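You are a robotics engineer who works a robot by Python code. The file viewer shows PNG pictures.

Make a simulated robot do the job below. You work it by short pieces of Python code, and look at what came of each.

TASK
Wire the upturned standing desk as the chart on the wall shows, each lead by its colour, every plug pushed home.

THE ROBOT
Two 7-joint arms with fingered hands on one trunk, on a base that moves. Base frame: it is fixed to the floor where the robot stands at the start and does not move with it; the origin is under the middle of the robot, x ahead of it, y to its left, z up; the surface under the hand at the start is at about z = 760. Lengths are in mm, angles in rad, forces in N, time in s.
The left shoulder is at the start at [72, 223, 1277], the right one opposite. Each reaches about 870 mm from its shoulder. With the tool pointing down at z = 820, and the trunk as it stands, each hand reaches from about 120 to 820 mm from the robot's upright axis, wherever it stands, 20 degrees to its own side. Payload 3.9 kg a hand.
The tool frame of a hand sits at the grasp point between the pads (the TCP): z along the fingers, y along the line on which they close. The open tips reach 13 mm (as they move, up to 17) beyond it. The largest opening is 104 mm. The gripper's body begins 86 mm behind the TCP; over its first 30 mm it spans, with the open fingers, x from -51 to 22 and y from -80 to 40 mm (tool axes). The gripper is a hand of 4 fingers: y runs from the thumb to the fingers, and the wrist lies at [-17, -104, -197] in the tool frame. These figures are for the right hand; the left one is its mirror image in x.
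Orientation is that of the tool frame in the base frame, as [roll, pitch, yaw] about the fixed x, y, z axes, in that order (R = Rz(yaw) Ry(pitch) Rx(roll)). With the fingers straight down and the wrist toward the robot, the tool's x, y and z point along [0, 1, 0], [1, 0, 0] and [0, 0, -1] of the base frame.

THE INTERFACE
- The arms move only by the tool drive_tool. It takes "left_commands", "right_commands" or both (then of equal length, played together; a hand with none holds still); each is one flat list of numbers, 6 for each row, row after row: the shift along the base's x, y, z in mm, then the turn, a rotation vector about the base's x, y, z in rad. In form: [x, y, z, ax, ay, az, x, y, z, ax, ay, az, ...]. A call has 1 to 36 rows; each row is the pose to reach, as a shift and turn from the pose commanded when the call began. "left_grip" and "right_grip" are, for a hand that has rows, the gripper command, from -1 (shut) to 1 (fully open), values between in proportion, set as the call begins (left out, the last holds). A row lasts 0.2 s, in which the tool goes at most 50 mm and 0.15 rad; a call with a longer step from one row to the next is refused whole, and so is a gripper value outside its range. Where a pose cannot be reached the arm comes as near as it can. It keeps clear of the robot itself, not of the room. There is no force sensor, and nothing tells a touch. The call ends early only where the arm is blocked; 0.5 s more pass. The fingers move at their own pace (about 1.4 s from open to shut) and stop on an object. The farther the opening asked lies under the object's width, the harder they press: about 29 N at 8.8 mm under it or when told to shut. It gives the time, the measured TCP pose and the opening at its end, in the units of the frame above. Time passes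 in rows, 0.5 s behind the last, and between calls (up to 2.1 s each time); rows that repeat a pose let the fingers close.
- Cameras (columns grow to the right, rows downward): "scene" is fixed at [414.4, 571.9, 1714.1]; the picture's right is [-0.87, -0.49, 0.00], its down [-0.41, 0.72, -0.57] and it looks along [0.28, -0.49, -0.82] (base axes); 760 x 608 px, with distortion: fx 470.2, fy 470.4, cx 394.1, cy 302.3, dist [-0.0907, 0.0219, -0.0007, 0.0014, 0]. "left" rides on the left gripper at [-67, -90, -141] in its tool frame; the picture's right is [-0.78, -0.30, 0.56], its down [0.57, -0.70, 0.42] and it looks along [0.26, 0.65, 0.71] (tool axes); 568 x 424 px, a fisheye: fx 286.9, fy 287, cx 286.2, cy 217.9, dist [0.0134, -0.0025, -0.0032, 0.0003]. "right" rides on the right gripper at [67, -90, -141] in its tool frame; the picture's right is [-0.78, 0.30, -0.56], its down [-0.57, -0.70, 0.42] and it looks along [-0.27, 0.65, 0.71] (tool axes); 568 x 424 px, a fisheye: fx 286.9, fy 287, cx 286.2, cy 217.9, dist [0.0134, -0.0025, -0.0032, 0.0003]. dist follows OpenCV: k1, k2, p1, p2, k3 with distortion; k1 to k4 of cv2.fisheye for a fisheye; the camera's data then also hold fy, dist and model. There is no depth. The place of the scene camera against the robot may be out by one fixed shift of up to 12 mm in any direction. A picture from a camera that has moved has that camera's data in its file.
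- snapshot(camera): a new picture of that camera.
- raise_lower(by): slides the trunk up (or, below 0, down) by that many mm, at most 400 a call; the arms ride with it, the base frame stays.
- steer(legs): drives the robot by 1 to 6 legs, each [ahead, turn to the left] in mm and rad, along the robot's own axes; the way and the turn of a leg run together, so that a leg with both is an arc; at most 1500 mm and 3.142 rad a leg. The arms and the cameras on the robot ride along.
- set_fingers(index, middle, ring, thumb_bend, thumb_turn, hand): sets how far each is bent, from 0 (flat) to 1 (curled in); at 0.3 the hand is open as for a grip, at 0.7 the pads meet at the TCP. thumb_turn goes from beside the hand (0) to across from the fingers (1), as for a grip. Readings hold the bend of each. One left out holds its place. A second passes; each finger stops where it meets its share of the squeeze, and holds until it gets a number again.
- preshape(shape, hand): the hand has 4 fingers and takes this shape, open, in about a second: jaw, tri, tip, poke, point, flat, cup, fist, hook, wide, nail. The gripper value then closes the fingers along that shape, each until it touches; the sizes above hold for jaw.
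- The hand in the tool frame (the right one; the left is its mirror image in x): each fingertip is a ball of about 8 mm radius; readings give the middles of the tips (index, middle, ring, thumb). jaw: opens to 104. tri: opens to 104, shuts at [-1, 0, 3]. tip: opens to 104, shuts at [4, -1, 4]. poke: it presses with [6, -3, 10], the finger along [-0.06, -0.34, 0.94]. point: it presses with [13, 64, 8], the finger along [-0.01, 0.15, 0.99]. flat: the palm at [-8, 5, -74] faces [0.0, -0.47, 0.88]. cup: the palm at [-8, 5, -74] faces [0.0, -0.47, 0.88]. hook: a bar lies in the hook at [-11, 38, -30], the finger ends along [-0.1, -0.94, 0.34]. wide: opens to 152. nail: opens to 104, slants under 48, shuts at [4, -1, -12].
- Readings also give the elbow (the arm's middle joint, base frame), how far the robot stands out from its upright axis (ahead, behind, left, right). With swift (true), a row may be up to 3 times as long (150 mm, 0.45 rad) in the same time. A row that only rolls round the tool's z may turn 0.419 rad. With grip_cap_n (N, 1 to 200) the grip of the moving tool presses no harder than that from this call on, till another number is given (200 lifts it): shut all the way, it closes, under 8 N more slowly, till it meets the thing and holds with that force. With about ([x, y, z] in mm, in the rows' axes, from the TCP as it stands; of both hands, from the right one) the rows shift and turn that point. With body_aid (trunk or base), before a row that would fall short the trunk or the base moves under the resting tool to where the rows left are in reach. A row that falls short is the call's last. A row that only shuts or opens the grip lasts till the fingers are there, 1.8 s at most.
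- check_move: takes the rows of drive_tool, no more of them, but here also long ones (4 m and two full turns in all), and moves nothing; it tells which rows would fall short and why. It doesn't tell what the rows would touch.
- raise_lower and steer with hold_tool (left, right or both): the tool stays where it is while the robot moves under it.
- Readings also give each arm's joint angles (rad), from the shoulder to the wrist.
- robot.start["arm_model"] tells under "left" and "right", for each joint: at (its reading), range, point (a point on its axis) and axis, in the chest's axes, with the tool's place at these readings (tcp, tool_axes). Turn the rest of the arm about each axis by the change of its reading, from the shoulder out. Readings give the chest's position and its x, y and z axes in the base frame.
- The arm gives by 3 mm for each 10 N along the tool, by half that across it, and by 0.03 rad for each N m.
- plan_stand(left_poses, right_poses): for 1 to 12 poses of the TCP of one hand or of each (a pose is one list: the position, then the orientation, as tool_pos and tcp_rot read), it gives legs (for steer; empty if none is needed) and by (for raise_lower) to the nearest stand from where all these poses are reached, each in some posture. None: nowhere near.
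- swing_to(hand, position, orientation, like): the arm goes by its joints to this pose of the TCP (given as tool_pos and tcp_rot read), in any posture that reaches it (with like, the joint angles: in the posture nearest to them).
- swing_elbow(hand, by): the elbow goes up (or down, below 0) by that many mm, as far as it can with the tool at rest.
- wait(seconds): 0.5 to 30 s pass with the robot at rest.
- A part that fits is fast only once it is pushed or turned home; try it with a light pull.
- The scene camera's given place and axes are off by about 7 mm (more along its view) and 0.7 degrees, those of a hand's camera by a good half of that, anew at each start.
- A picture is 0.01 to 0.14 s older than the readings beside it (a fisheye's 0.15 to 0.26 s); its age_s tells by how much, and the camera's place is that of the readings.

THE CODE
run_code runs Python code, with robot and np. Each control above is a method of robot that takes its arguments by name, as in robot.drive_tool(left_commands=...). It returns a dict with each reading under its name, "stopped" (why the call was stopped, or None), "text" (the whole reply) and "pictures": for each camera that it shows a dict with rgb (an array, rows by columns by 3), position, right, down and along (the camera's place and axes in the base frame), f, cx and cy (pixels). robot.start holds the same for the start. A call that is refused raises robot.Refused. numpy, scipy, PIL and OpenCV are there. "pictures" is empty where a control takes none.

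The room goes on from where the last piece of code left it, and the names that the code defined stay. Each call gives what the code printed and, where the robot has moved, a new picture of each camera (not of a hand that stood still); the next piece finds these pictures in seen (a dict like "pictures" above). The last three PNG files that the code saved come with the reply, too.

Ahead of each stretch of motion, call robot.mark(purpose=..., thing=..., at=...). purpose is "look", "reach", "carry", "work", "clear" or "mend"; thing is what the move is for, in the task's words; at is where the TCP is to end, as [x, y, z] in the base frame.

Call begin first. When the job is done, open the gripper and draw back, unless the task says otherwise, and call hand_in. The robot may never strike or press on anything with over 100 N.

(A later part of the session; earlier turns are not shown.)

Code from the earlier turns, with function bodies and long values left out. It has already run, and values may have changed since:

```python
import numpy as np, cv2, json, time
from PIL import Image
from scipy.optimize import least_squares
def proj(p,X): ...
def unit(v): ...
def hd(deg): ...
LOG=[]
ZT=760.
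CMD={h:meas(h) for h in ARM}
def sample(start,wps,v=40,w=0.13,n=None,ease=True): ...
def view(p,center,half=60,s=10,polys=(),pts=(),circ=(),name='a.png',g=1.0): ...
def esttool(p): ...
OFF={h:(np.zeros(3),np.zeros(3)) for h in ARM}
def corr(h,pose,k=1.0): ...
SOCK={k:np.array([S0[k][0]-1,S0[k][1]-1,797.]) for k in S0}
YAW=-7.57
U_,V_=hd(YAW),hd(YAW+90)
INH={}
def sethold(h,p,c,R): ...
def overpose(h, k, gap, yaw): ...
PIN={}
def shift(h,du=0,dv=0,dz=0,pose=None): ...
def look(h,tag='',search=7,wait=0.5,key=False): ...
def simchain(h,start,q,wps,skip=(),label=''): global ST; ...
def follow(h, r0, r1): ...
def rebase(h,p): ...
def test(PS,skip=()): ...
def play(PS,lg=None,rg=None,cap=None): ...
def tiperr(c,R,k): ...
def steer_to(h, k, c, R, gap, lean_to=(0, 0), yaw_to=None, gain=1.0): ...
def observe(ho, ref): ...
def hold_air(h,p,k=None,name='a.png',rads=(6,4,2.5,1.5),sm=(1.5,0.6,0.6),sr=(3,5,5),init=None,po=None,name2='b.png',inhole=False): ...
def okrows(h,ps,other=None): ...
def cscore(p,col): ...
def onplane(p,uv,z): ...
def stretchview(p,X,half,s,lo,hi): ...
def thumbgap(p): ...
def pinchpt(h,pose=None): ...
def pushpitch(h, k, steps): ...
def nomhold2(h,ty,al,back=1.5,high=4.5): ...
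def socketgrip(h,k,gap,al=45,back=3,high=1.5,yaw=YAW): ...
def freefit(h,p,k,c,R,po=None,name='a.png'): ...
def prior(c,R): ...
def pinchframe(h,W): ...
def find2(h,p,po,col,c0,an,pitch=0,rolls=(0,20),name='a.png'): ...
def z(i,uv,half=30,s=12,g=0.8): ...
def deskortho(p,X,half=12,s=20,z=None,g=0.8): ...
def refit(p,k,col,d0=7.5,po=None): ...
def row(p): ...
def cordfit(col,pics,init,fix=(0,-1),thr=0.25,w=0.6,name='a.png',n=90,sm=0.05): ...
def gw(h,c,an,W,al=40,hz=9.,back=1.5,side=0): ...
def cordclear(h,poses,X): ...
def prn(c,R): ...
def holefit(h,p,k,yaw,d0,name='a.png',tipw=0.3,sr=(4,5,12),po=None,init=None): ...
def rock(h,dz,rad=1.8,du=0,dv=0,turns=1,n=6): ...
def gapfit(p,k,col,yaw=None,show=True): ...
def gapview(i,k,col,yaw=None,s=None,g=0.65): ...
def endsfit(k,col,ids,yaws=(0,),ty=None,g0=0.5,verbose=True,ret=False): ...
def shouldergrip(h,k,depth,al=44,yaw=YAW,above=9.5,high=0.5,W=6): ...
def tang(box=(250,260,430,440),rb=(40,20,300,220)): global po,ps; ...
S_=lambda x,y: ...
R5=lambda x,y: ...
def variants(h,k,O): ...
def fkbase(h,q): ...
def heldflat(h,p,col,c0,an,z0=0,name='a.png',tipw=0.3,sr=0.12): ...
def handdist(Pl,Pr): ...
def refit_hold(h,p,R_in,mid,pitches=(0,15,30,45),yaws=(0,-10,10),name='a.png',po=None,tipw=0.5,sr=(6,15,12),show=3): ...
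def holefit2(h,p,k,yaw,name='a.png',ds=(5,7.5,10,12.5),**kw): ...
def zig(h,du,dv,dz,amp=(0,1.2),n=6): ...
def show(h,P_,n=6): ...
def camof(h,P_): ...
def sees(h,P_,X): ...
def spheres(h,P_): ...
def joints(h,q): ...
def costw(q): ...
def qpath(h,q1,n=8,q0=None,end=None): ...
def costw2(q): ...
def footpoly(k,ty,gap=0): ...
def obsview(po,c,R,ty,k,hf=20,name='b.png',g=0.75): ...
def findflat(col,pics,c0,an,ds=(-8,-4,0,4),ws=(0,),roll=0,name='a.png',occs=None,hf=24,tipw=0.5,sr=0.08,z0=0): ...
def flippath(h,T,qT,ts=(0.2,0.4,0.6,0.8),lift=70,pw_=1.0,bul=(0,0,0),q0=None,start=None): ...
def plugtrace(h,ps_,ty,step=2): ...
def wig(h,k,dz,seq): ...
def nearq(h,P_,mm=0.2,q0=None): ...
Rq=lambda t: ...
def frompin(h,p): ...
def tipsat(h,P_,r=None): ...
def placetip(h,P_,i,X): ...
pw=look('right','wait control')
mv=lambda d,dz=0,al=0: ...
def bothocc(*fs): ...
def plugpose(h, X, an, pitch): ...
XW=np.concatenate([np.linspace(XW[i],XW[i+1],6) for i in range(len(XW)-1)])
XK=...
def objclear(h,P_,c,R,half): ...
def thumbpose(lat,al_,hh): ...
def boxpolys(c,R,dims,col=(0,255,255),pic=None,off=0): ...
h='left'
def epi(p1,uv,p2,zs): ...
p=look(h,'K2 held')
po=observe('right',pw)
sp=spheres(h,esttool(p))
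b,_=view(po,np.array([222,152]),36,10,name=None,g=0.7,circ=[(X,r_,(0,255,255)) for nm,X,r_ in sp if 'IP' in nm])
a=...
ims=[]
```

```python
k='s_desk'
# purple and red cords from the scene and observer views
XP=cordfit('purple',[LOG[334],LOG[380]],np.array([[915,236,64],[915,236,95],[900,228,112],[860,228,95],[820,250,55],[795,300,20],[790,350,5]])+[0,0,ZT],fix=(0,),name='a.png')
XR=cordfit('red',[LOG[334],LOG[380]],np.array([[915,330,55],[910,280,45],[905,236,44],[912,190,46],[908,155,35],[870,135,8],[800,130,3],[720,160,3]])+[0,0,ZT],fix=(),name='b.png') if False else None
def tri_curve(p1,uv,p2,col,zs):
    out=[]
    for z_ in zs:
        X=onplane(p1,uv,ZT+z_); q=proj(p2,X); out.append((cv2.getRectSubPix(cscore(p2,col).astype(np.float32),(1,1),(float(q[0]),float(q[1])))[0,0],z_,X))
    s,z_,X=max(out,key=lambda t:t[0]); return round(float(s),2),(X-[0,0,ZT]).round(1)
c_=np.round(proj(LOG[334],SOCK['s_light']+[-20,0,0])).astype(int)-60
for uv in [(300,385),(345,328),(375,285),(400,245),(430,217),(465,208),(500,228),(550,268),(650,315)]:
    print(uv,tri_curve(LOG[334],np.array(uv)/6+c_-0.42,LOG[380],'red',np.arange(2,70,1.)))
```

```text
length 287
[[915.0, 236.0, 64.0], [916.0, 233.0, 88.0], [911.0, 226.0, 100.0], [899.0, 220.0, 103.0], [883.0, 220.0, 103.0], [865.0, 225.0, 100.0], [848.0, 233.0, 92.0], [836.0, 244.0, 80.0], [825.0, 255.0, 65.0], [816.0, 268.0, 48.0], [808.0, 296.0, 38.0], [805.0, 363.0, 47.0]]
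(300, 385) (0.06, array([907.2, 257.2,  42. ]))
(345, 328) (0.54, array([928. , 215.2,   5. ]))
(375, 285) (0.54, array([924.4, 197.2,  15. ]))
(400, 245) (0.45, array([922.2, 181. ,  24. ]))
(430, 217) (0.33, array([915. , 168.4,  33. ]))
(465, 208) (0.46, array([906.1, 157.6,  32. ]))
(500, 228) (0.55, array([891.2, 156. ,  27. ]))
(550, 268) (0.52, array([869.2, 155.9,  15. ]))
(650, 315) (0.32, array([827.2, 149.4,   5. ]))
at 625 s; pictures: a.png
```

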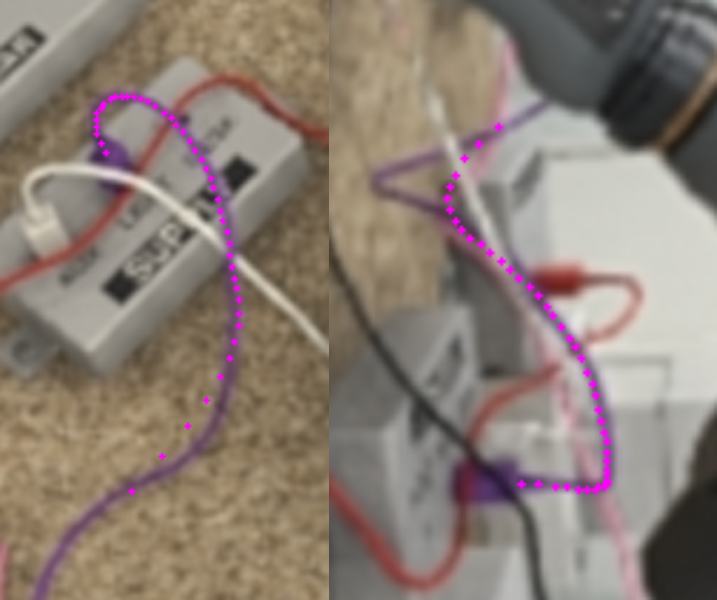

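```python
OFF[h]=(np.array([0,1.0,1.8]),OFF[h][1]*0)
yaw=YAW+45
T0=corr(h,overpose(h,k,8,yaw)); T=(T0[0]-38*hd(yaw-15),T0[1])
q0=np.array(ST['left_joint angles']); qT=nearq(h,T); print(qT.round(2))
A=(CMD[h][0]+[0,0,26],CMD[h][1])
W=flippath(h,T,qT,lift=45,bul=(-25,-30,0),start=A)
ps_=sample(CMD[h],[A]+W,v=35,w=0.14)
ok=test({h:ps_}); cordclear(h,ps_[2:],XP); cordclear(h,ps_[2:],XW); plugtrace(h,ps_,'barrel')
cordclear(h,[T0],XP); print(handdist(T0,CMD['right']))
```

```text
[-0.09 -0.12 -0.18  1.54 -0.72 -0.25 -0.3 ]
left
 clear: [('ringPIP', (24.9, 'desk', 0)), ('idxDIP', (27.7, 'desk', 0)), ('thumbIP', (33.1, 'supply', 16)), ('midPIP', (33.1, 'desk', 0)), ('idxPIP', (42.5, 'desk', 0))]
 ik: maxerr 0.0 0.000 minmargin 0.47 qend [-0.03   0.224 -0.407  1.507 -0.984 -0.378  0.354] elbow [359. 323. 966.]
  17 rows; every row is in reach
 cord clearance [('thumbIP', (36, 14)), ('thumb', (38, 12)), ('ringPIP', (54, 14)), ('midPIP', (62, 14)), ('idx', (63, 14))]
 cord clearance [('thumb', (30, 0)), ('thumbIP', (42, 0)), ('idx', (61, 0)), ('thumbbase', (66, 14)), ('palm', (75, 0))]
[689. 261.  22.] axis [-0.86  0.52 -0.03] d [ 0.07  0.06 -1.  ] box 22
[706. 234.  57.] axis [-0.76  0.62 -0.2 ] d [ 0.31  0.06 -0.95] box 57
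[726. 214.  67.] axis [-0.69  0.56 -0.45] d [ 0.53 -0.02 -0.85] box 67
[745. 197.  71.] axis [-0.62  0.43 -0.65] d [ 0.71 -0.04 -0.7 ] box 71
[766. 183.  71.] axis [-0.53  0.25 -0.81] d [ 0.84 -0.01 -0.55] box 71
[791. 175.  67.] axis [-0.4   0.09 -0.91] d [ 0.91  0.12 -0.39] box 61
[819. 169.  62.] axis [-0.24 -0.04 -0.97] d [ 0.93  0.29 -0.24] box 37
[854. 173.  50.] axis [-0.09 -0.03 -1.  ] d [ 0.86  0.5  -0.09] box 14
[874. 176.  42.] axis [-0. -0. -1.] d [0.79 0.61 0.  ] box 6
 cord clearance [('thumbIP', (17, 0)), ('thumb', (29, 0)), ('thumbbase', (30, 0)), ('palm', (38, 0)), ('ringPIP', (40, 0))]
299.9638258104232
at 625 s; pictures: scene
```

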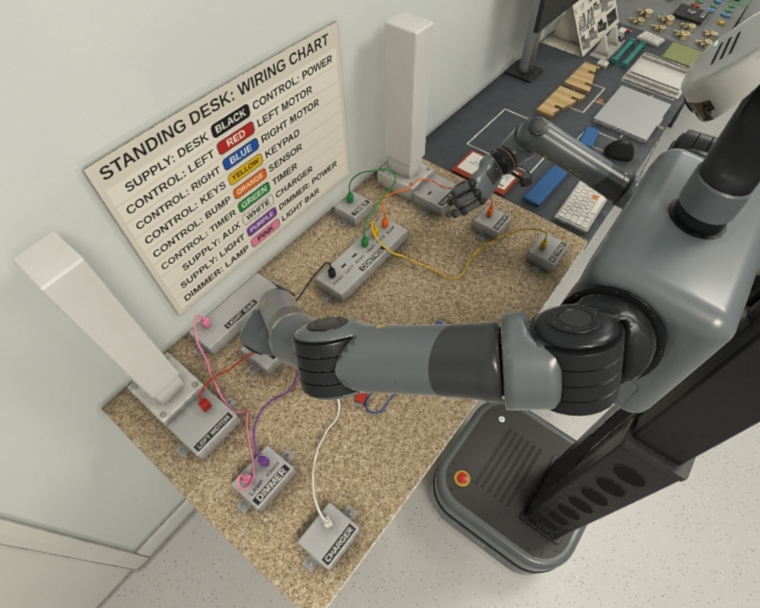

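```python
T=(T0[0]-36*hd(yaw-22)+[0,0,3],T0[1])
W=flippath(h,T,qT,lift=70,bul=(-8,-14,0),start=A)
ps_=sample(CMD[h],[A]+W,v=35,w=0.14)
ok=test({h:ps_}); cordclear(h,ps_[2:],XP); plugtrace(h,ps_,'barrel',3)
if ok:
    robot.mark(purpose='carry',thing='black lead to SUPPLY: DESK',at=T0[0].round().tolist())
    r0=p['r']; r=play({h:ps_})
    p=look(h,'pre desk'); po=observe('right',pw)
    Image.fromarray(cv2.resize(p['rgb'],None,fx=2,fy=2,interpolation=cv2.INTER_CUBIC)).save('b.png')
    view(po,np.array([235,235]),70,8,name='c.png',g=0.8)
```

```text
left
 clear: [('ringPIP', (25.0, 'desk', 0)), ('idxDIP', (27.8, 'desk', 0)), ('midPIP', (33.2, 'desk', 0)), ('thumbIP', (36.0, 'supply', 16)), ('idxPIP', (42.5, 'desk', 0))]
 ik: maxerr 0.0 0.000 minmargin 0.47 qend [-0.029  0.25  -0.416  1.522 -0.957 -0.388  0.352] elbow [360. 330. 968.]
  17 rows; every row is in reach
 cord clearance [('thumb', (25, 11)), ('thumbIP', (29, 13)), ('ringPIP', (51, 14)), ('idx', (54, 12)), ('midPIP', (57, 14))]
[689. 261.  22.] axis [-0.86  0.52 -0.03] d [ 0.07  0.06 -1.  ] box 22
[728. 237.  82.] axis [-0.73  0.6  -0.32] d [ 0.42  0.03 -0.91] box 82
[762. 215.  97.] axis [-0.62  0.43 -0.65] d [ 0.71 -0.04 -0.71] box 97
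[794. 196.  95.] axis [-0.47  0.17 -0.87] d [ 0.88  0.04 -0.47] box 79
[830. 183.  81.] axis [-0.24 -0.04 -0.97] d [ 0.93  0.28 -0.24] box 47
[869. 181.  50.] axis [-0.03 -0.01 -1.  ] d [ 0.82  0.57 -0.03] box 14
left t 629.4 pos [870.5 180.4 838. ] err [-0.6  0.8  1.1] [-0.002 -0.001  0.001] open 7.4 tips [-8.5, 9.9, 5.2] [2.9, -14.2, 1.8] q [1.24, 0.89, -1.9, 1.78, 2.86, 1.15, -1.82] elbow [612.0, 396.0, 1216.0]
view 387 pre desk n [112, 75, 54, 49, 77, 24, 19, 38, 5, 24] res 0.24 ZT 760.27 dp [ 0.426 -0.325  0.474  0.077  0.558 -0.95 ] est-cmd [-1.035  0.78   1.459] [-4.481 -0.151 -3.497] read-cmd [-0.938  1.306  0.96 ]
at 630 s; pictures: scene, left, b.png, c.png
```

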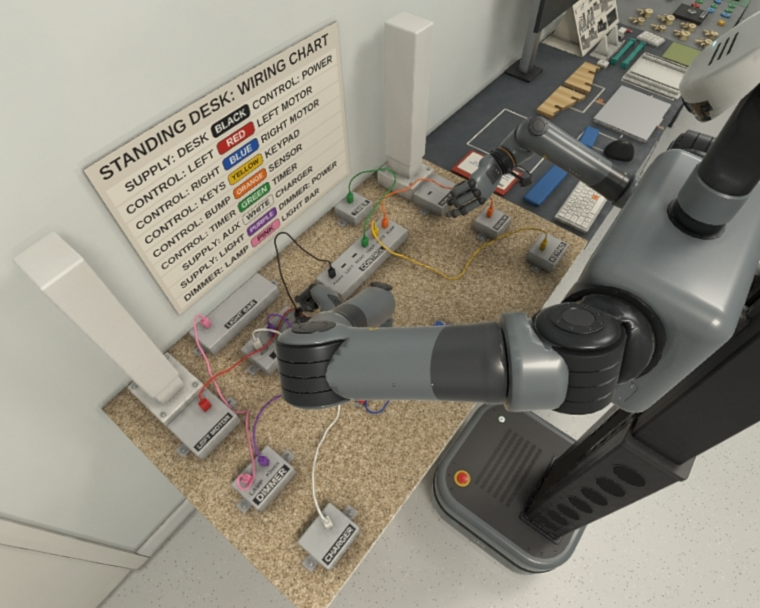

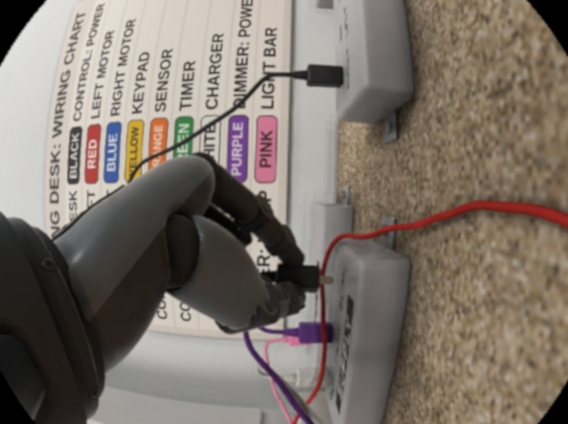

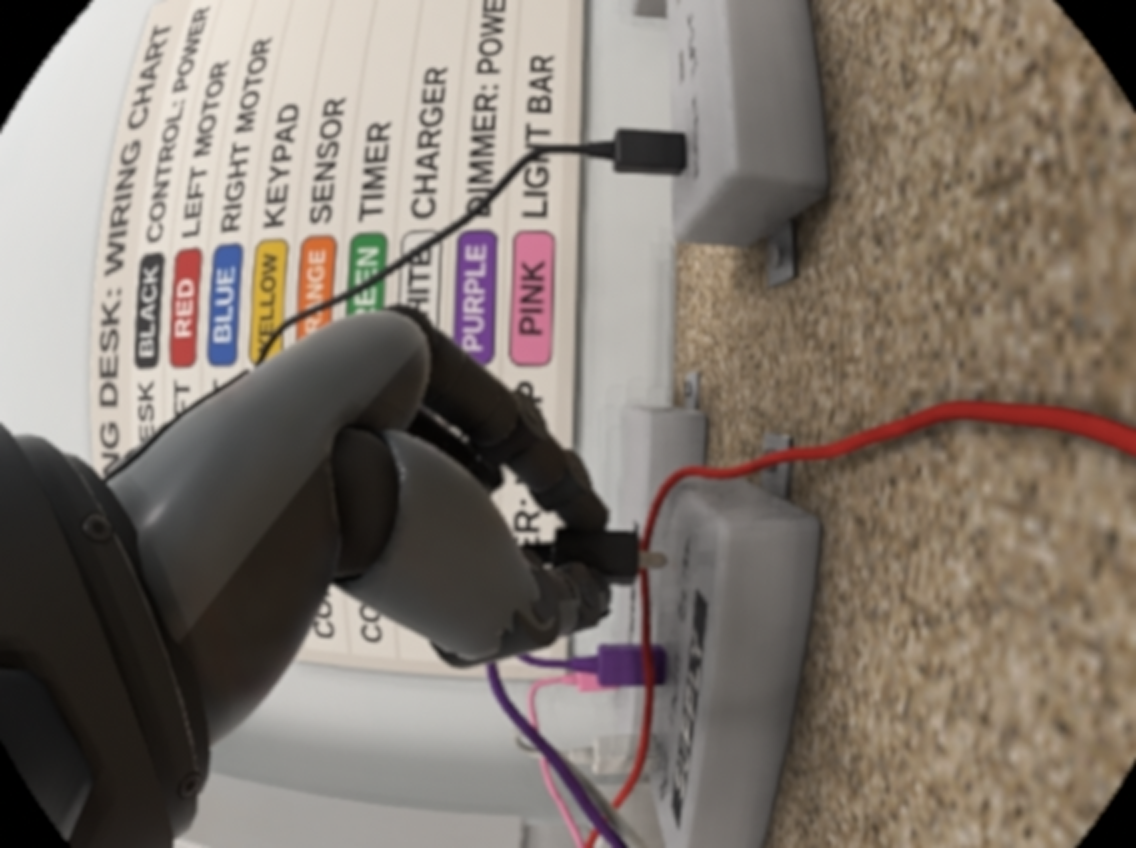

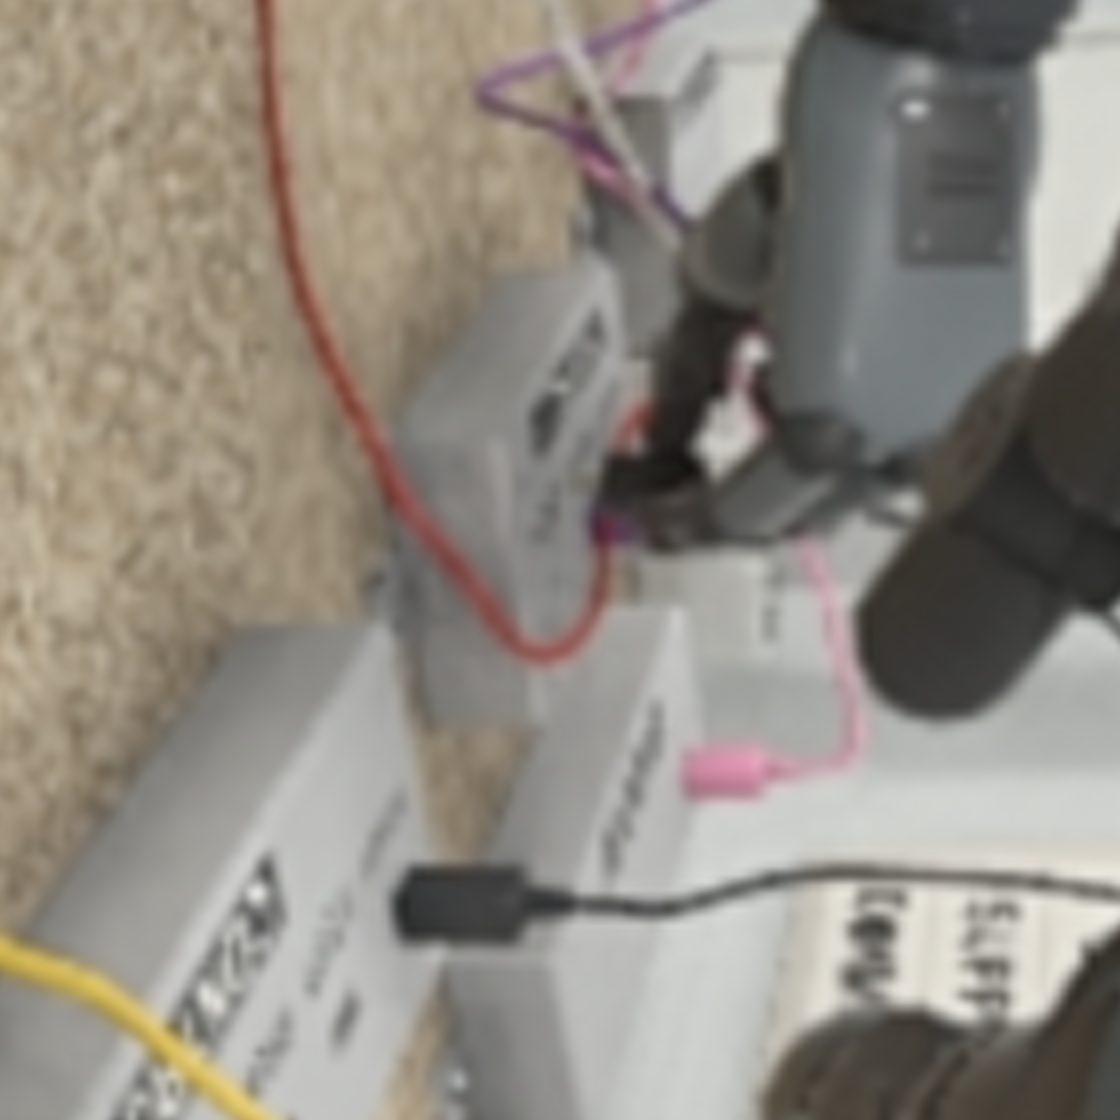

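```python
INH[h]=follow(h,r0,p['r']); rebase(h,p)
cK,RK=refit_hold(h,p,PIN[h]['R'],PIN[h]['mid'],pitches=(0,-10,10),yaws=(0,-6,6),show=2)
print(tiperr(cK,RK,k))
# red cord centre line in the left view
sc=cscore(p,'red'); so=cscore(po,'red'); ss=cscore(LOG[334],'red')
def samp(s,q): return cv2.getRectSubPix(s.astype(np.float32),(1,1),(float(q[0]),float(q[1])))[0,0]
def ray(p_,uv):
    f=lambda a: proj(p_,p_['position']+200*unit(p_['along']+a[0]*p_['right']+a[1]*p_['down']))-np.array(uv)
    a=least_squares(f,[0,0]).x; return unit(p_['along']+a[0]*p_['right']+a[1]*p_['down'])
for row in (245,255,265,290,300,310,320,335):
    x=np.arange(312,340); w=np.clip(sc[row,312:340]-0.15,0,None); u=(w*x).sum()/w.sum(); d=ray(p,(u,row))
    ts=np.arange(170,300,0.5); X=p['position']+ts[:,None]*d
    s1=np.array([samp(so,q) for q in proj(po,X)]); s2=np.array([samp(ss,q) for q in proj(LOG[334],X)])
    f=lambda s: (np.r_[(X[s.argmax()]-SOCK[k])@U_,(X[s.argmax()]-SOCK[k])@V_,X[s.argmax()][2]-SOCK[k][2]].round(1).tolist(),round(float(s.max()),2))
    print(row,round(u,1),'obs',f(s1),'scene',f(s2))
print(robot.start['arm_model']['left']['range'])
```

```text
pinch in plug frame [-3.409  1.573 -3.518]
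-10 -6 turn [3.  1.6 2.7] pinch [-3.   1.5 -5.7] res 0.14 [55]
0 -6 turn [3.2 1.8 2.8] pinch [-3.   1.5 -5.7] res 0.14 [55]
-10 6 turn [3.1 1.7 2.8] pinch [-3.   1.5 -5.7] res 0.14 [55]
0 0 turn [3.2 1.9 2.9] pinch [-3.   1.5 -5.7] res 0.14 [55]
-10 0 turn [3.1 1.7 2.7] pinch [-3.   1.5 -5.7] res 0.14 [55]
(array([-32.832, -11.622,  11.451]), array([-3.952,  1.763]), np.float64(40.80199000478401))
245 331.6 obs ([9.8, -27.0, 3.9], 0.42) scene ([-18.6, -32.3, 9.7], 0.21)
255 326.9 obs ([12.2, -18.3, 6.8], 0.35) scene ([-33.3, -28.4, 15.5], 0.26)
265 323.9 obs ([11.7, -10.1, 9.0], 0.21) scene ([-44.1, -24.6, 19.1], 0.24)
290 321.8 obs ([-2.3, 6.3, 12.0], 0.18) scene ([2.3, 8.0, 11.2], 0.0)
300 322.5 obs ([2.6, 16.7, 10.1], 0.21) scene ([-3.3, 14.3, 11.2], 0.27)
310 322.6 obs ([7.6, 27.7, 8.5], 0.15) scene ([-5.0, 22.1, 10.9], 0.22)
320 322.6 obs ([13.5, 39.8, 6.8], 0.1) scene ([-6.5, 30.2, 10.6], 0.22)
335 324.2 obs ([22.9, 59.9, 2.4], 0.06) scene ([-6.9, 43.6, 8.4], 0.01)
[[-1.15192, 2.96706], [-0.40143, 2.56563], [-2.56563, 2.56563], [0.03491, 2.51327], [-2.86234, 2.86234], [-2.00713, 2.00713], [-3.00197, 3.00197]]
at 630 s; pictures: a.png
```

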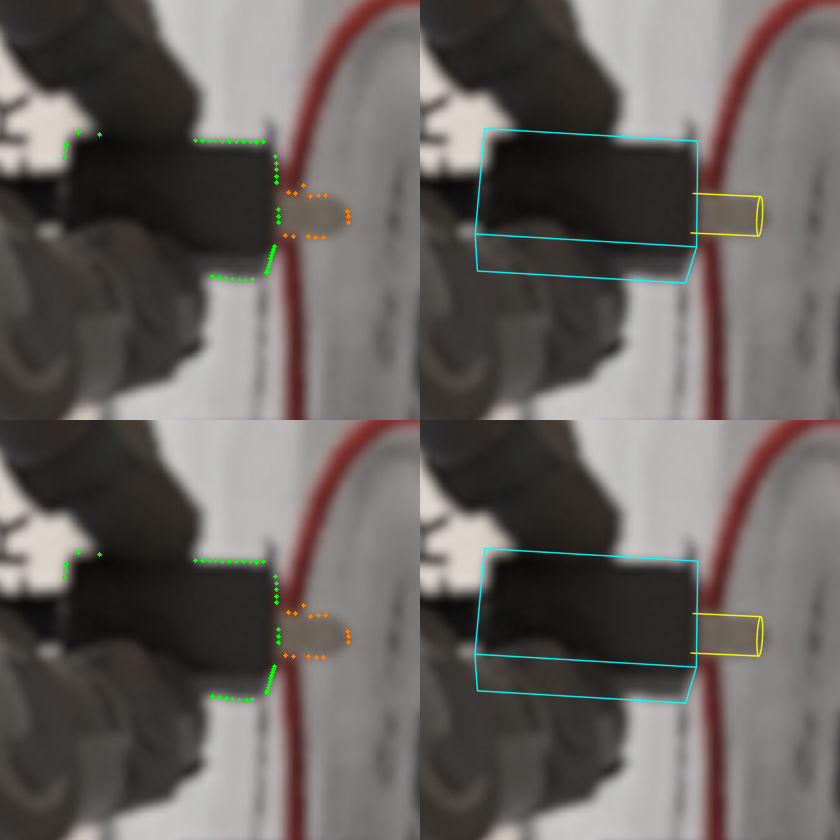

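```python
sethold(h,p,cK,RK); rebase(h,p)
cK,RK=hold_air(h,p,k,po=po,rads=(3,2.5,1.5),sm=(1.5,0.6,1.5))
print(ST['left_fingertips'],ST['left_opening'],r0['left_fingertips'],r0['left_opening'])
```

```text
in hand [-2.508 -0.463 10.266] tips in plug frame [ -3.098 -12.341  -5.969] [-2.914 15.342 -5.398]
pinch in plug frame [-3.006  1.5   -5.683]
 own res 0.21 [57] turn in hand [2.  7.9 3.7] slip [ 0.37 -0.04 -0.26] sd tip [0.1  0.4  0.93] sd rot [1.3 1.4 0.6]
    tip-socket: u -36.37 v -12.58 up 11.42 gap under body 20.42 lean u -12.3 v -0.4 deg yaw-desk 39.6
 two res 0.22 [56, 13] turn in hand [0.4 2.3 1.2] slip [ 0.07  0.63 -1.42] sd tip [0.08 0.25 0.54] sd rot [1.3 1.2 0.6]
    tip-socket: u -32.50 v -11.46 up 11.20 gap under body 20.20 lean u -6.5 v 1.2 deg yaw-desk 40.6
[[-7.9, 11.4, 5.0], [11.0, -2.4, -57.5], [29.4, -4.8, -64.1], [2.1, -14.3, 2.5]] 7.0 [[-8.6, 10.4, 4.0], [11.1, -2.5, -49.4], [29.5, -6.9, -57.1], [0.2, -14.6, 1.6]] 10.1
at 630 s; pictures: a.png
```

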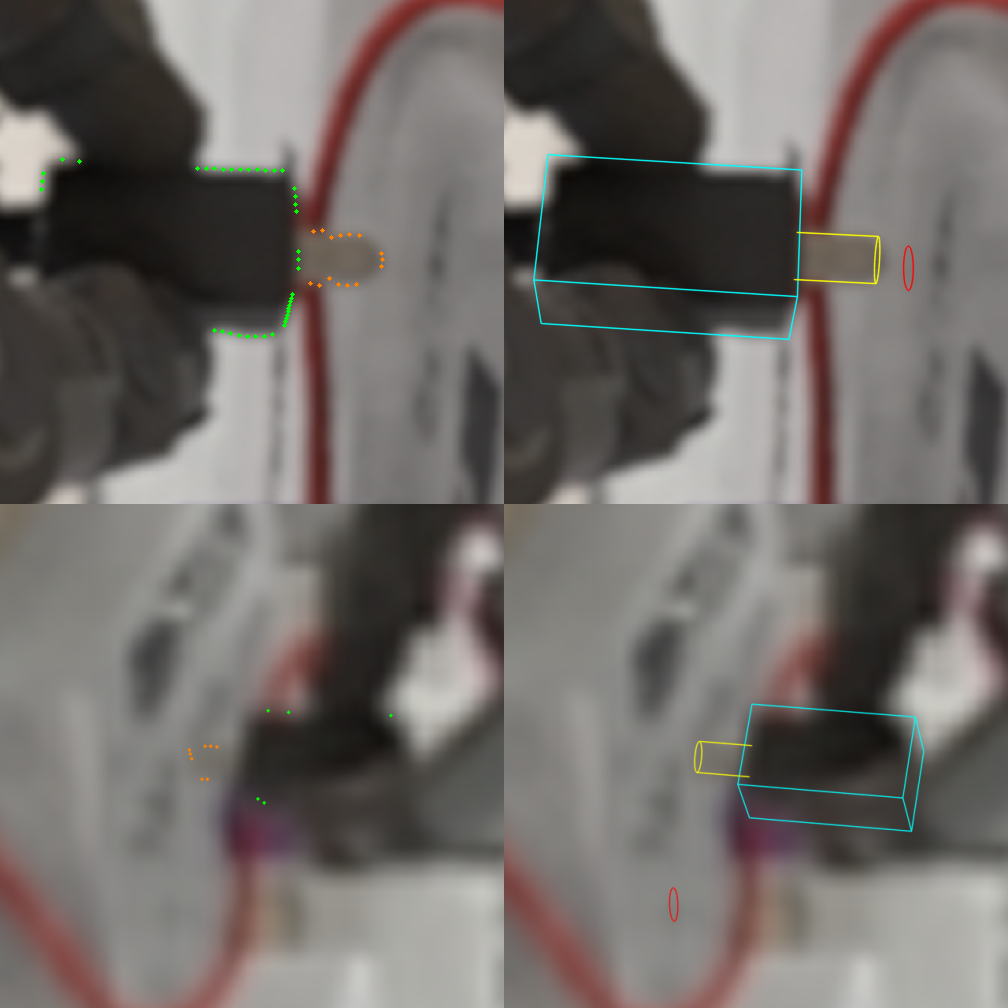

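```python
for q in LOG[348:372]+LOG[384:]:
    if q['cam']=='left': print(q['id'],q['tag'],q['r']['left_opening'],q['r']['left_fingertips'][0],q['r']['left_fingertips'][3],round(np.linalg.norm(np.array(q['r']['left_fingertips'][0])-q['r']['left_fingertips'][3]),1))
ims=[view(LOG[i],np.array([300,278]),40,6,name=None,g=0.55)[0] for i in (355,385,387)]
Image.fromarray(np.hstack(ims)).save('a.png')
```

```text
348 on K1 22.7 [-8.0, 18.6, 4.0] [-1.7, -20.7, 2.1] 39.8
349 K1 slid 22.4 [-8.0, 18.6, 4.0] [0.3, -21.3, 3.1] 40.8
350 K1 slid2 23.6 [-8.0, 18.6, 4.0] [-0.7, -21.0, 3.1] 40.3
351 K1 slid3 23.8 [-8.0, 18.6, 4.0] [-0.7, -21.0, 3.1] 40.3
352 closed K1 9.9 [-8.2, 10.4, 4.0] [0.6, -16.4, 3.3] 28.2
355 pre power 10.7 [-8.2, 10.4, 4.0] [-0.5, -14.4, 3.3] 26.0
357 over power 10.8 [-8.2, 10.4, 4.0] [-0.5, -14.4, 3.3] 26.0
359 K1 enter 10.9 [-8.2, 9.5, 4.5] [0.1, -12.6, 2.5] 23.7
361 K1 push 10.1 [-8.1, 8.8, 3.9] [0.5, -11.9, 2.6] 22.5
363 K1 push2 10.1 [-8.0, 9.9, 3.8] [0.5, -11.9, 2.6] 23.4
365 K1 push3 10.0 [-8.0, 9.9, 3.8] [0.5, -11.9, 2.6] 23.4
367 K1 push4 10.6 [-8.0, 9.9, 3.8] [-0.3, -12.4, 2.2] 23.6
369 K1 push5 9.3 [-8.0, 9.9, 3.8] [0.3, -11.2, 2.0] 22.7
371 after power 26.6 [-8.9, 19.1, 3.9] [-0.4, -20.3, 3.4] 40.3
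384 K2 down 27.2 [-8.9, 20.2, 4.4] [-0.3, -23.4, 3.0] 44.5
385 K2 held 10.1 [-8.6, 10.4, 4.0] [0.2, -14.6, 1.6] 26.6
387 pre desk 7.0 [-7.9, 11.4, 5.0] [2.1, -14.3, 2.5] 27.7
at 630 s; pictures: a.png
```

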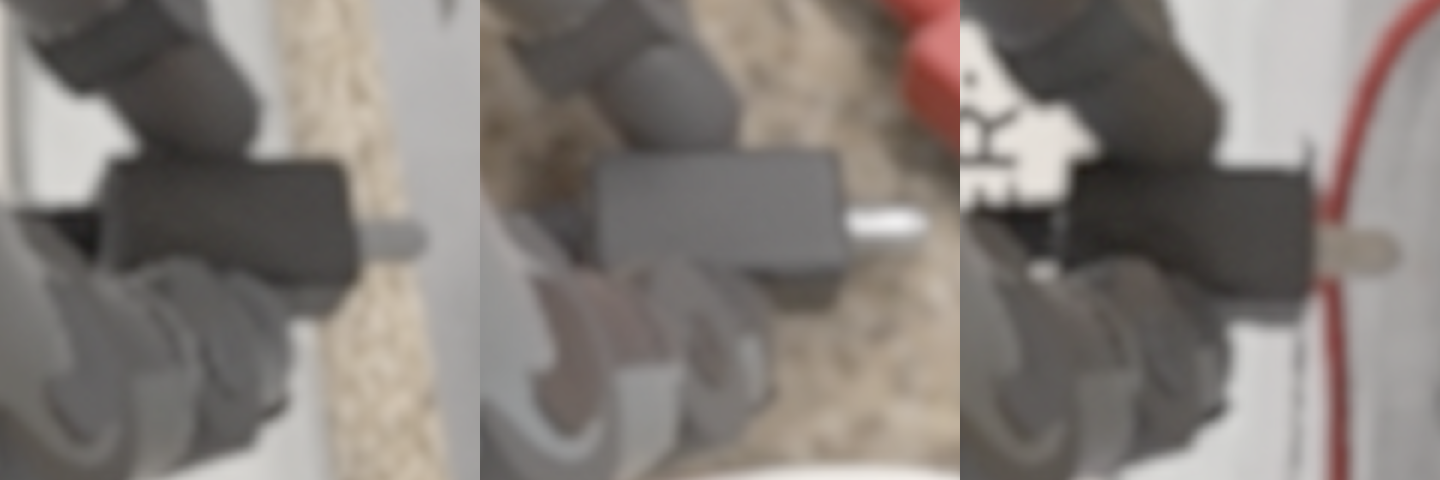

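```python
rebase(h,p)
S=steer_to(h,k,cK,RK,2.5,(-9,0)); S=shift(h,-14,0,0,S)
ps_=sample(CMD[h],[S],v=10,w=0.05)
ok,t=okrows(h,ps_+[shift(h,22,0,-1,S),shift(h,14,0,-18,S)]); print(ok,t)
if ok:
    r0=p['r']; r=play({h:ps_})
    p=look(h,'low before cord'); po=observe('right',pw)
    INH[h]=follow(h,r0,p['r']); rebase(h,p)
    cK,RK=hold_air(h,p,k,po=po,rads=(3,2.5,1.5),sm=(1.5,0.6,1.0))
```

```text
pinch in plug frame [-2.935  2.13  -7.101]
True every row is in reach
left
left t 631.0 pos [892.1 188.8 831. ] err [-0.3 -0.2  2.5] [-0.005 -0.003 -0.003] open 7.0 tips [-7.9, 11.4, 5.0] [2.1, -14.3, 2.5] q [1.14, 0.93, -1.77, 1.71, 2.86, 1.0, -1.89] elbow [597.0, 412.0, 1202.0]
view 389 low before cord n [102, 63, 48, 20, 62, 33, 15, 38, 20] res 0.22 ZT 760.27 dp [-0.077  1.032 -0.488 -0.668  1.153 -1.278] est-cmd [-0.625  1.555  1.333] [-5.58  -2.491 -2.365] read-cmd [-0.122  0.007  2.203]
pinch in plug frame [-2.935  2.13  -7.101]
 own res 0.11 [52] turn in hand [-0.1 -2.9 -1.4] slip [-0.59 -0.23  0.41] sd tip [0.08 0.38 0.79] sd rot [1.4 1.3 0.7]
    tip-socket: u -12.72 v 1.12 up 2.08 gap under body 11.08 lean u -5.8 v 0.8 deg yaw-desk 40.6
 two res 0.12 [52, 12] turn in hand [-0.5 -3.3 -1.6] slip [-0.65 -0.09  0.17] sd tip [0.08 0.21 0.43] sd rot [1.3 1.1 0.6]
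    tip-socket: u -12.28 v 1.24 up 2.02 gap under body 11.02 lean u -5.4 v 0.9 deg yaw-desk 40.9
at 632 s; pictures: scene, left, a.png
```

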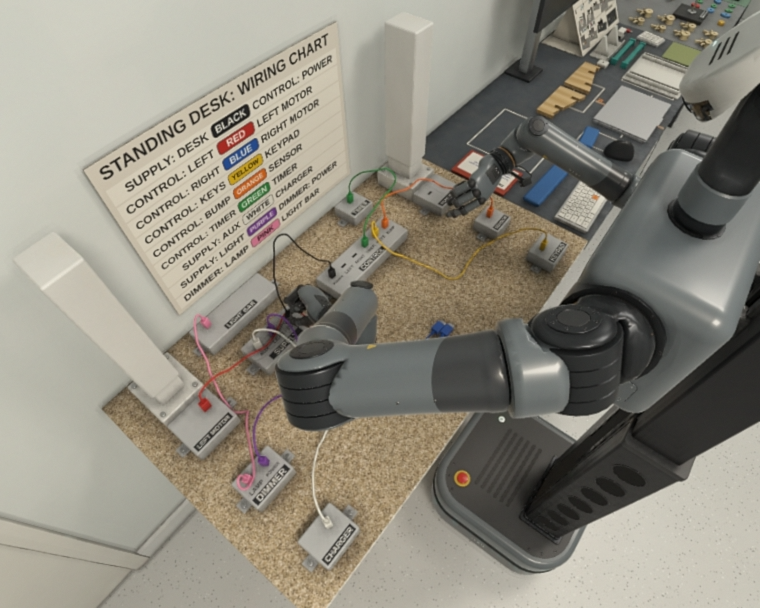

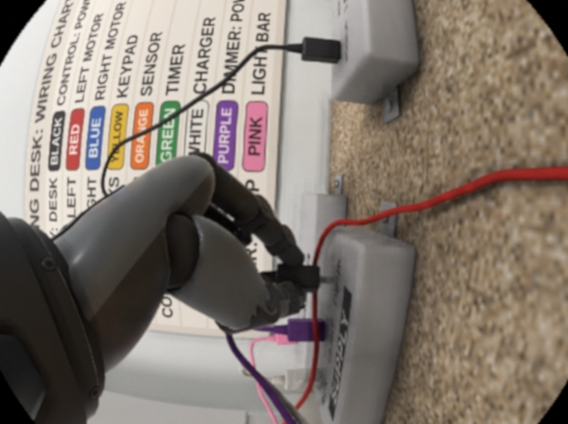

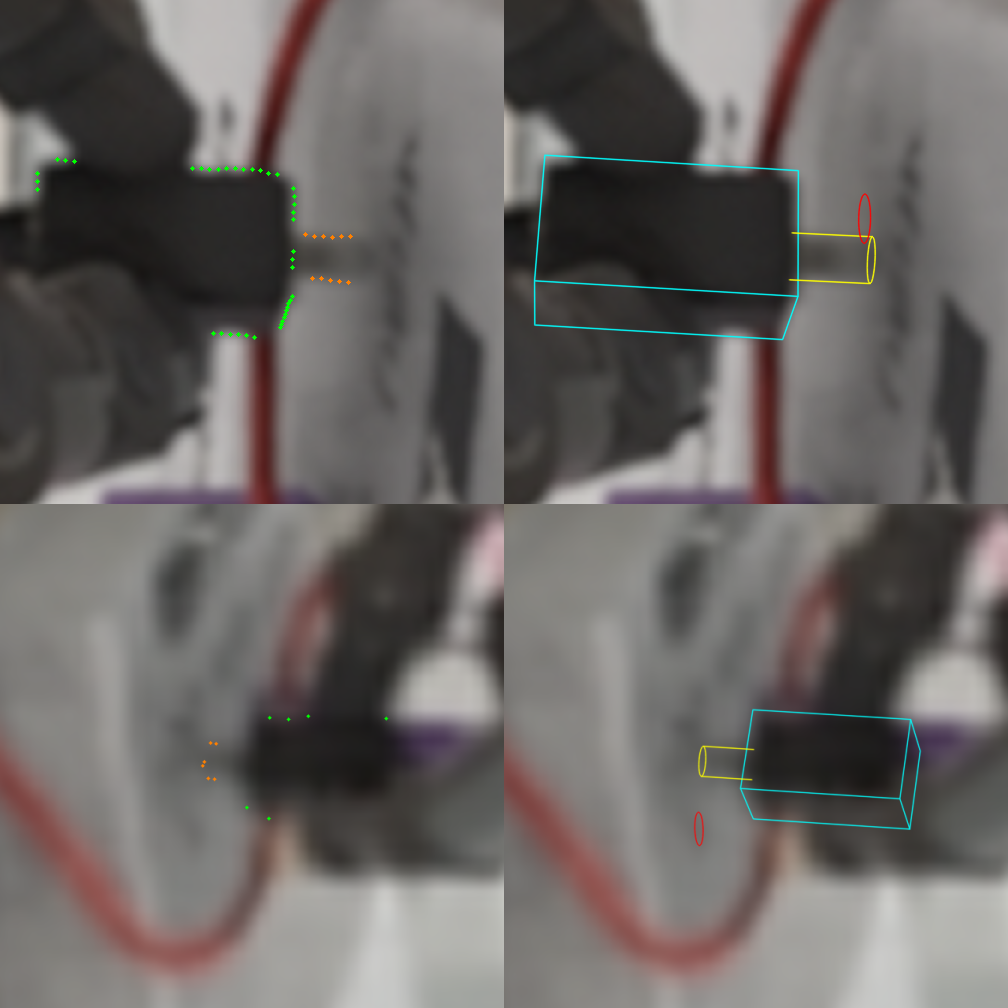

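```python
rebase(h,p)
S=steer_to(h,k,cK,RK,1.0,(-4,0))
ps_=[shift(h,-10,0,0,S),shift(h,-5,0,0,S),shift(h,-1.5,0,0,S),S]
robot.mark(purpose='carry',thing='black lead to SUPPLY: DESK',at=S[0].round().tolist())
r0=p['r']; r=play({h:ps_})
p=look(h,'over desk hole'); po=observe('right',pw)
INH[h]=follow(h,r0,p['r']); rebase(h,p)
cK,RK=hold_air(h,p,k,po=po,rads=(3,2.5,1.5),sm=(1.5,0.6,1.0))
view(p,np.array([315,278]),60,8,name='b.png',g=0.7);
```

```text
pinch in plug frame [-3.589  2.044 -6.932]
left t 632.6 pos [902.8 188.8 828.1] err [-0.9  2.1  0.7] [-0.003  0.001 -0.001] open 7.6 tips [-7.9, 11.4, 5.0] [3.7, -13.8, 2.7] q [1.13, 0.91, -1.76, 1.66, 2.83, 0.98, -1.86] elbow [600.0, 404.0, 1196.0]
view 391 over desk hole n [94, 65, 42, 17, 55, 65, 35, 15, 5, 19] res 0.23 ZT 760.27 dp [ 0.092 -0.39  -0.186 -0.596 -0.608 -1.71 ] est-cmd [-1.171  1.061  1.34 ] [-3.573  1.193 -2.211] read-cmd [-0.943  1.866  0.876]
pinch in plug frame [-3.589  2.044 -6.932]
 own res 0.12 [51] turn in hand [-1.6  5.8  2. ] slip [0.39 0.17 0.37] sd tip [0.13 0.37 0.91] sd rot [1.4 1.3 0.6]
    tip-socket: u -3.68 v -0.62 up 1.61 gap under body 10.61 lean u -11.5 v -0.1 deg yaw-desk 40.8
 two res 0.12 [50, 13] turn in hand [-2.2  4.6  1.5] slip [0.07 0.34 0.13] sd tip [0.1  0.24 0.52] sd rot [1.3 1.2 0.6]
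    tip-socket: u -2.86 v -0.36 up 1.30 gap under body 10.30 lean u -10.2 v 0.3 deg yaw-desk 41.1
at 633 s; pictures: scene, left, a.png, b.png
```

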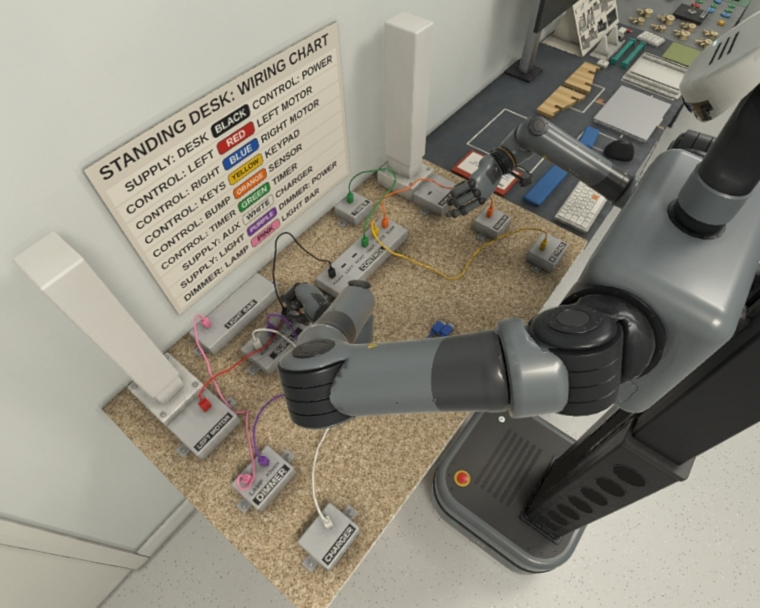

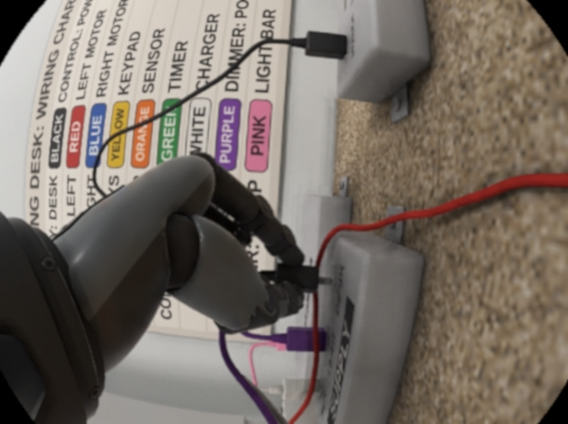

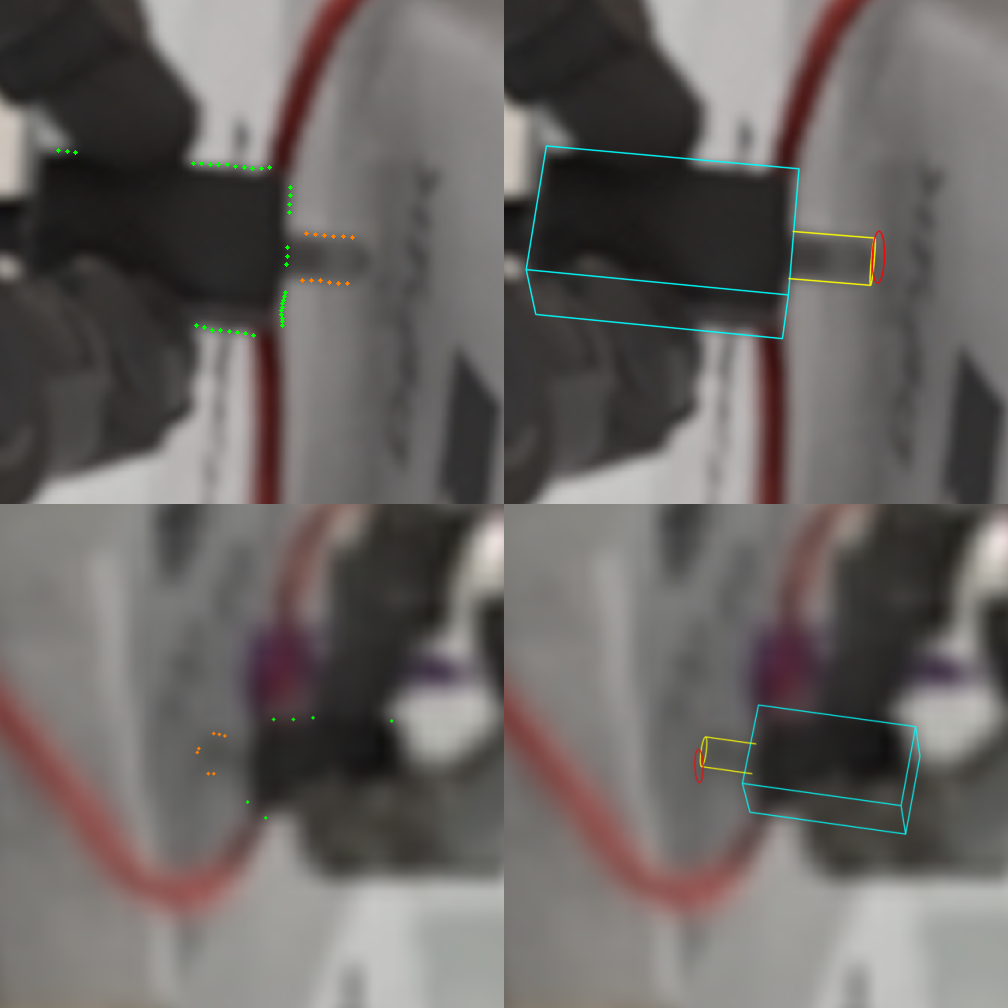

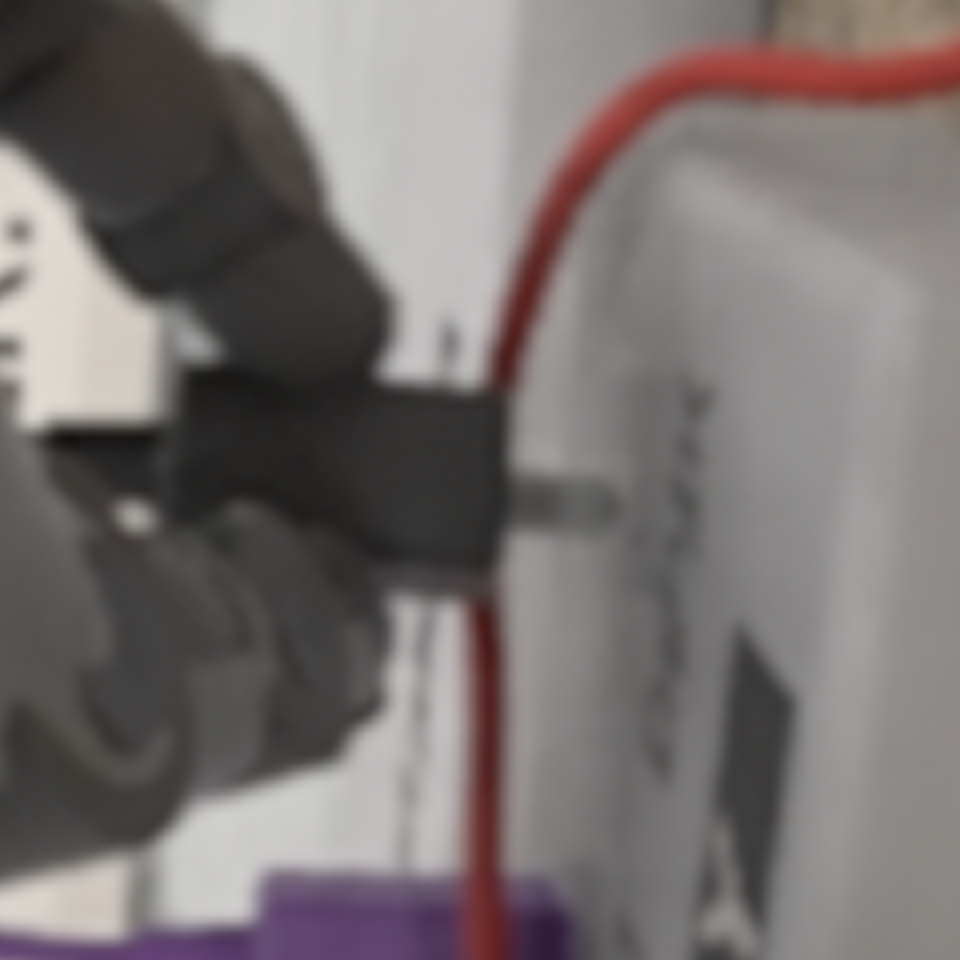

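```python
rebase(h,p)
S1=steer_to(h,k,cK,RK,1.0,(-8,0)); S1=shift(h,0.3,0,0,S1)
S2=steer_to(h,k,cK,RK,-1.5,(-6,0)); S2=shift(h,0.3,0,0,S2)
S3=steer_to(h,k,cK,RK,-4,(-3,0)); S3=shift(h,0.3,0.3,0,S3)
robot.mark(purpose='work',thing='push black plug into SUPPLY: DESK',at=(S3[0]-[0,0,6]).round().tolist())
r0=p['r']; r=play({h:[S1,S1,S2,S3]})
p=look(h,'K2 enter'); po=observe('right',pw)
INH[h]=follow(h,r0,p['r']); rebase(h,p)
cK,RK=hold_air(h,p,k,po=po,rads=(3,2.5,1.5),sm=(1.5,0.6,1.0))
view(p,np.array([315,278]),60,8,name='b.png',g=0.7);
```

```text
pinch in plug frame [-3.523  2.382 -6.798]
left t 634.4 pos [904.6 188.5 824.6] err [1.5 0.8 3.1] [-0.002 -0.003 -0.001] open 8.8 tips [-8.3, 9.9, 4.5] [3.1, -12.9, 2.2] q [1.05, 0.87, -1.75, 1.64, 2.64, 1.09, -1.77] elbow [596.0, 402.0, 1173.0]
view 393 K2 enter n [80, 46, 39, 18, 52, 57, 13, 20, 18] res 0.22 ZT 760.28 dp [-0.833 -0.105  0.192 -0.801 -0.499 -1.998] est-cmd [-0.62   0.393  2.341] [-4.511 -2.734 -3.366] read-cmd [0.196 1.641 2.175]
pinch in plug frame [-3.523  2.382 -6.798]
 own res 0.15 [49] turn in hand [ 1.1  2.9 -0.4] slip [1.74 0.08 0.33] sd tip [0.08 0.29 0.68] sd rot [1.3 1.3 0.6]
    tip-socket: u -1.18 v -0.68 up -1.34 gap under body 7.66 lean u -7.0 v 0.8 deg yaw-desk 37.8
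 two res 0.20 [49, 5] turn in hand [ 0.9  3.2 -0.3] slip [1.81 0.24 0.03] sd tip [0.09 0.28 0.67] sd rot [1.3 1.3 0.6]
    tip-socket: u -0.98 v -0.63 up -1.33 gap under body 7.67 lean u -7.3 v 0.7 deg yaw-desk 38.1
at 635 s; pictures: scene, left, a.png, b.png
```

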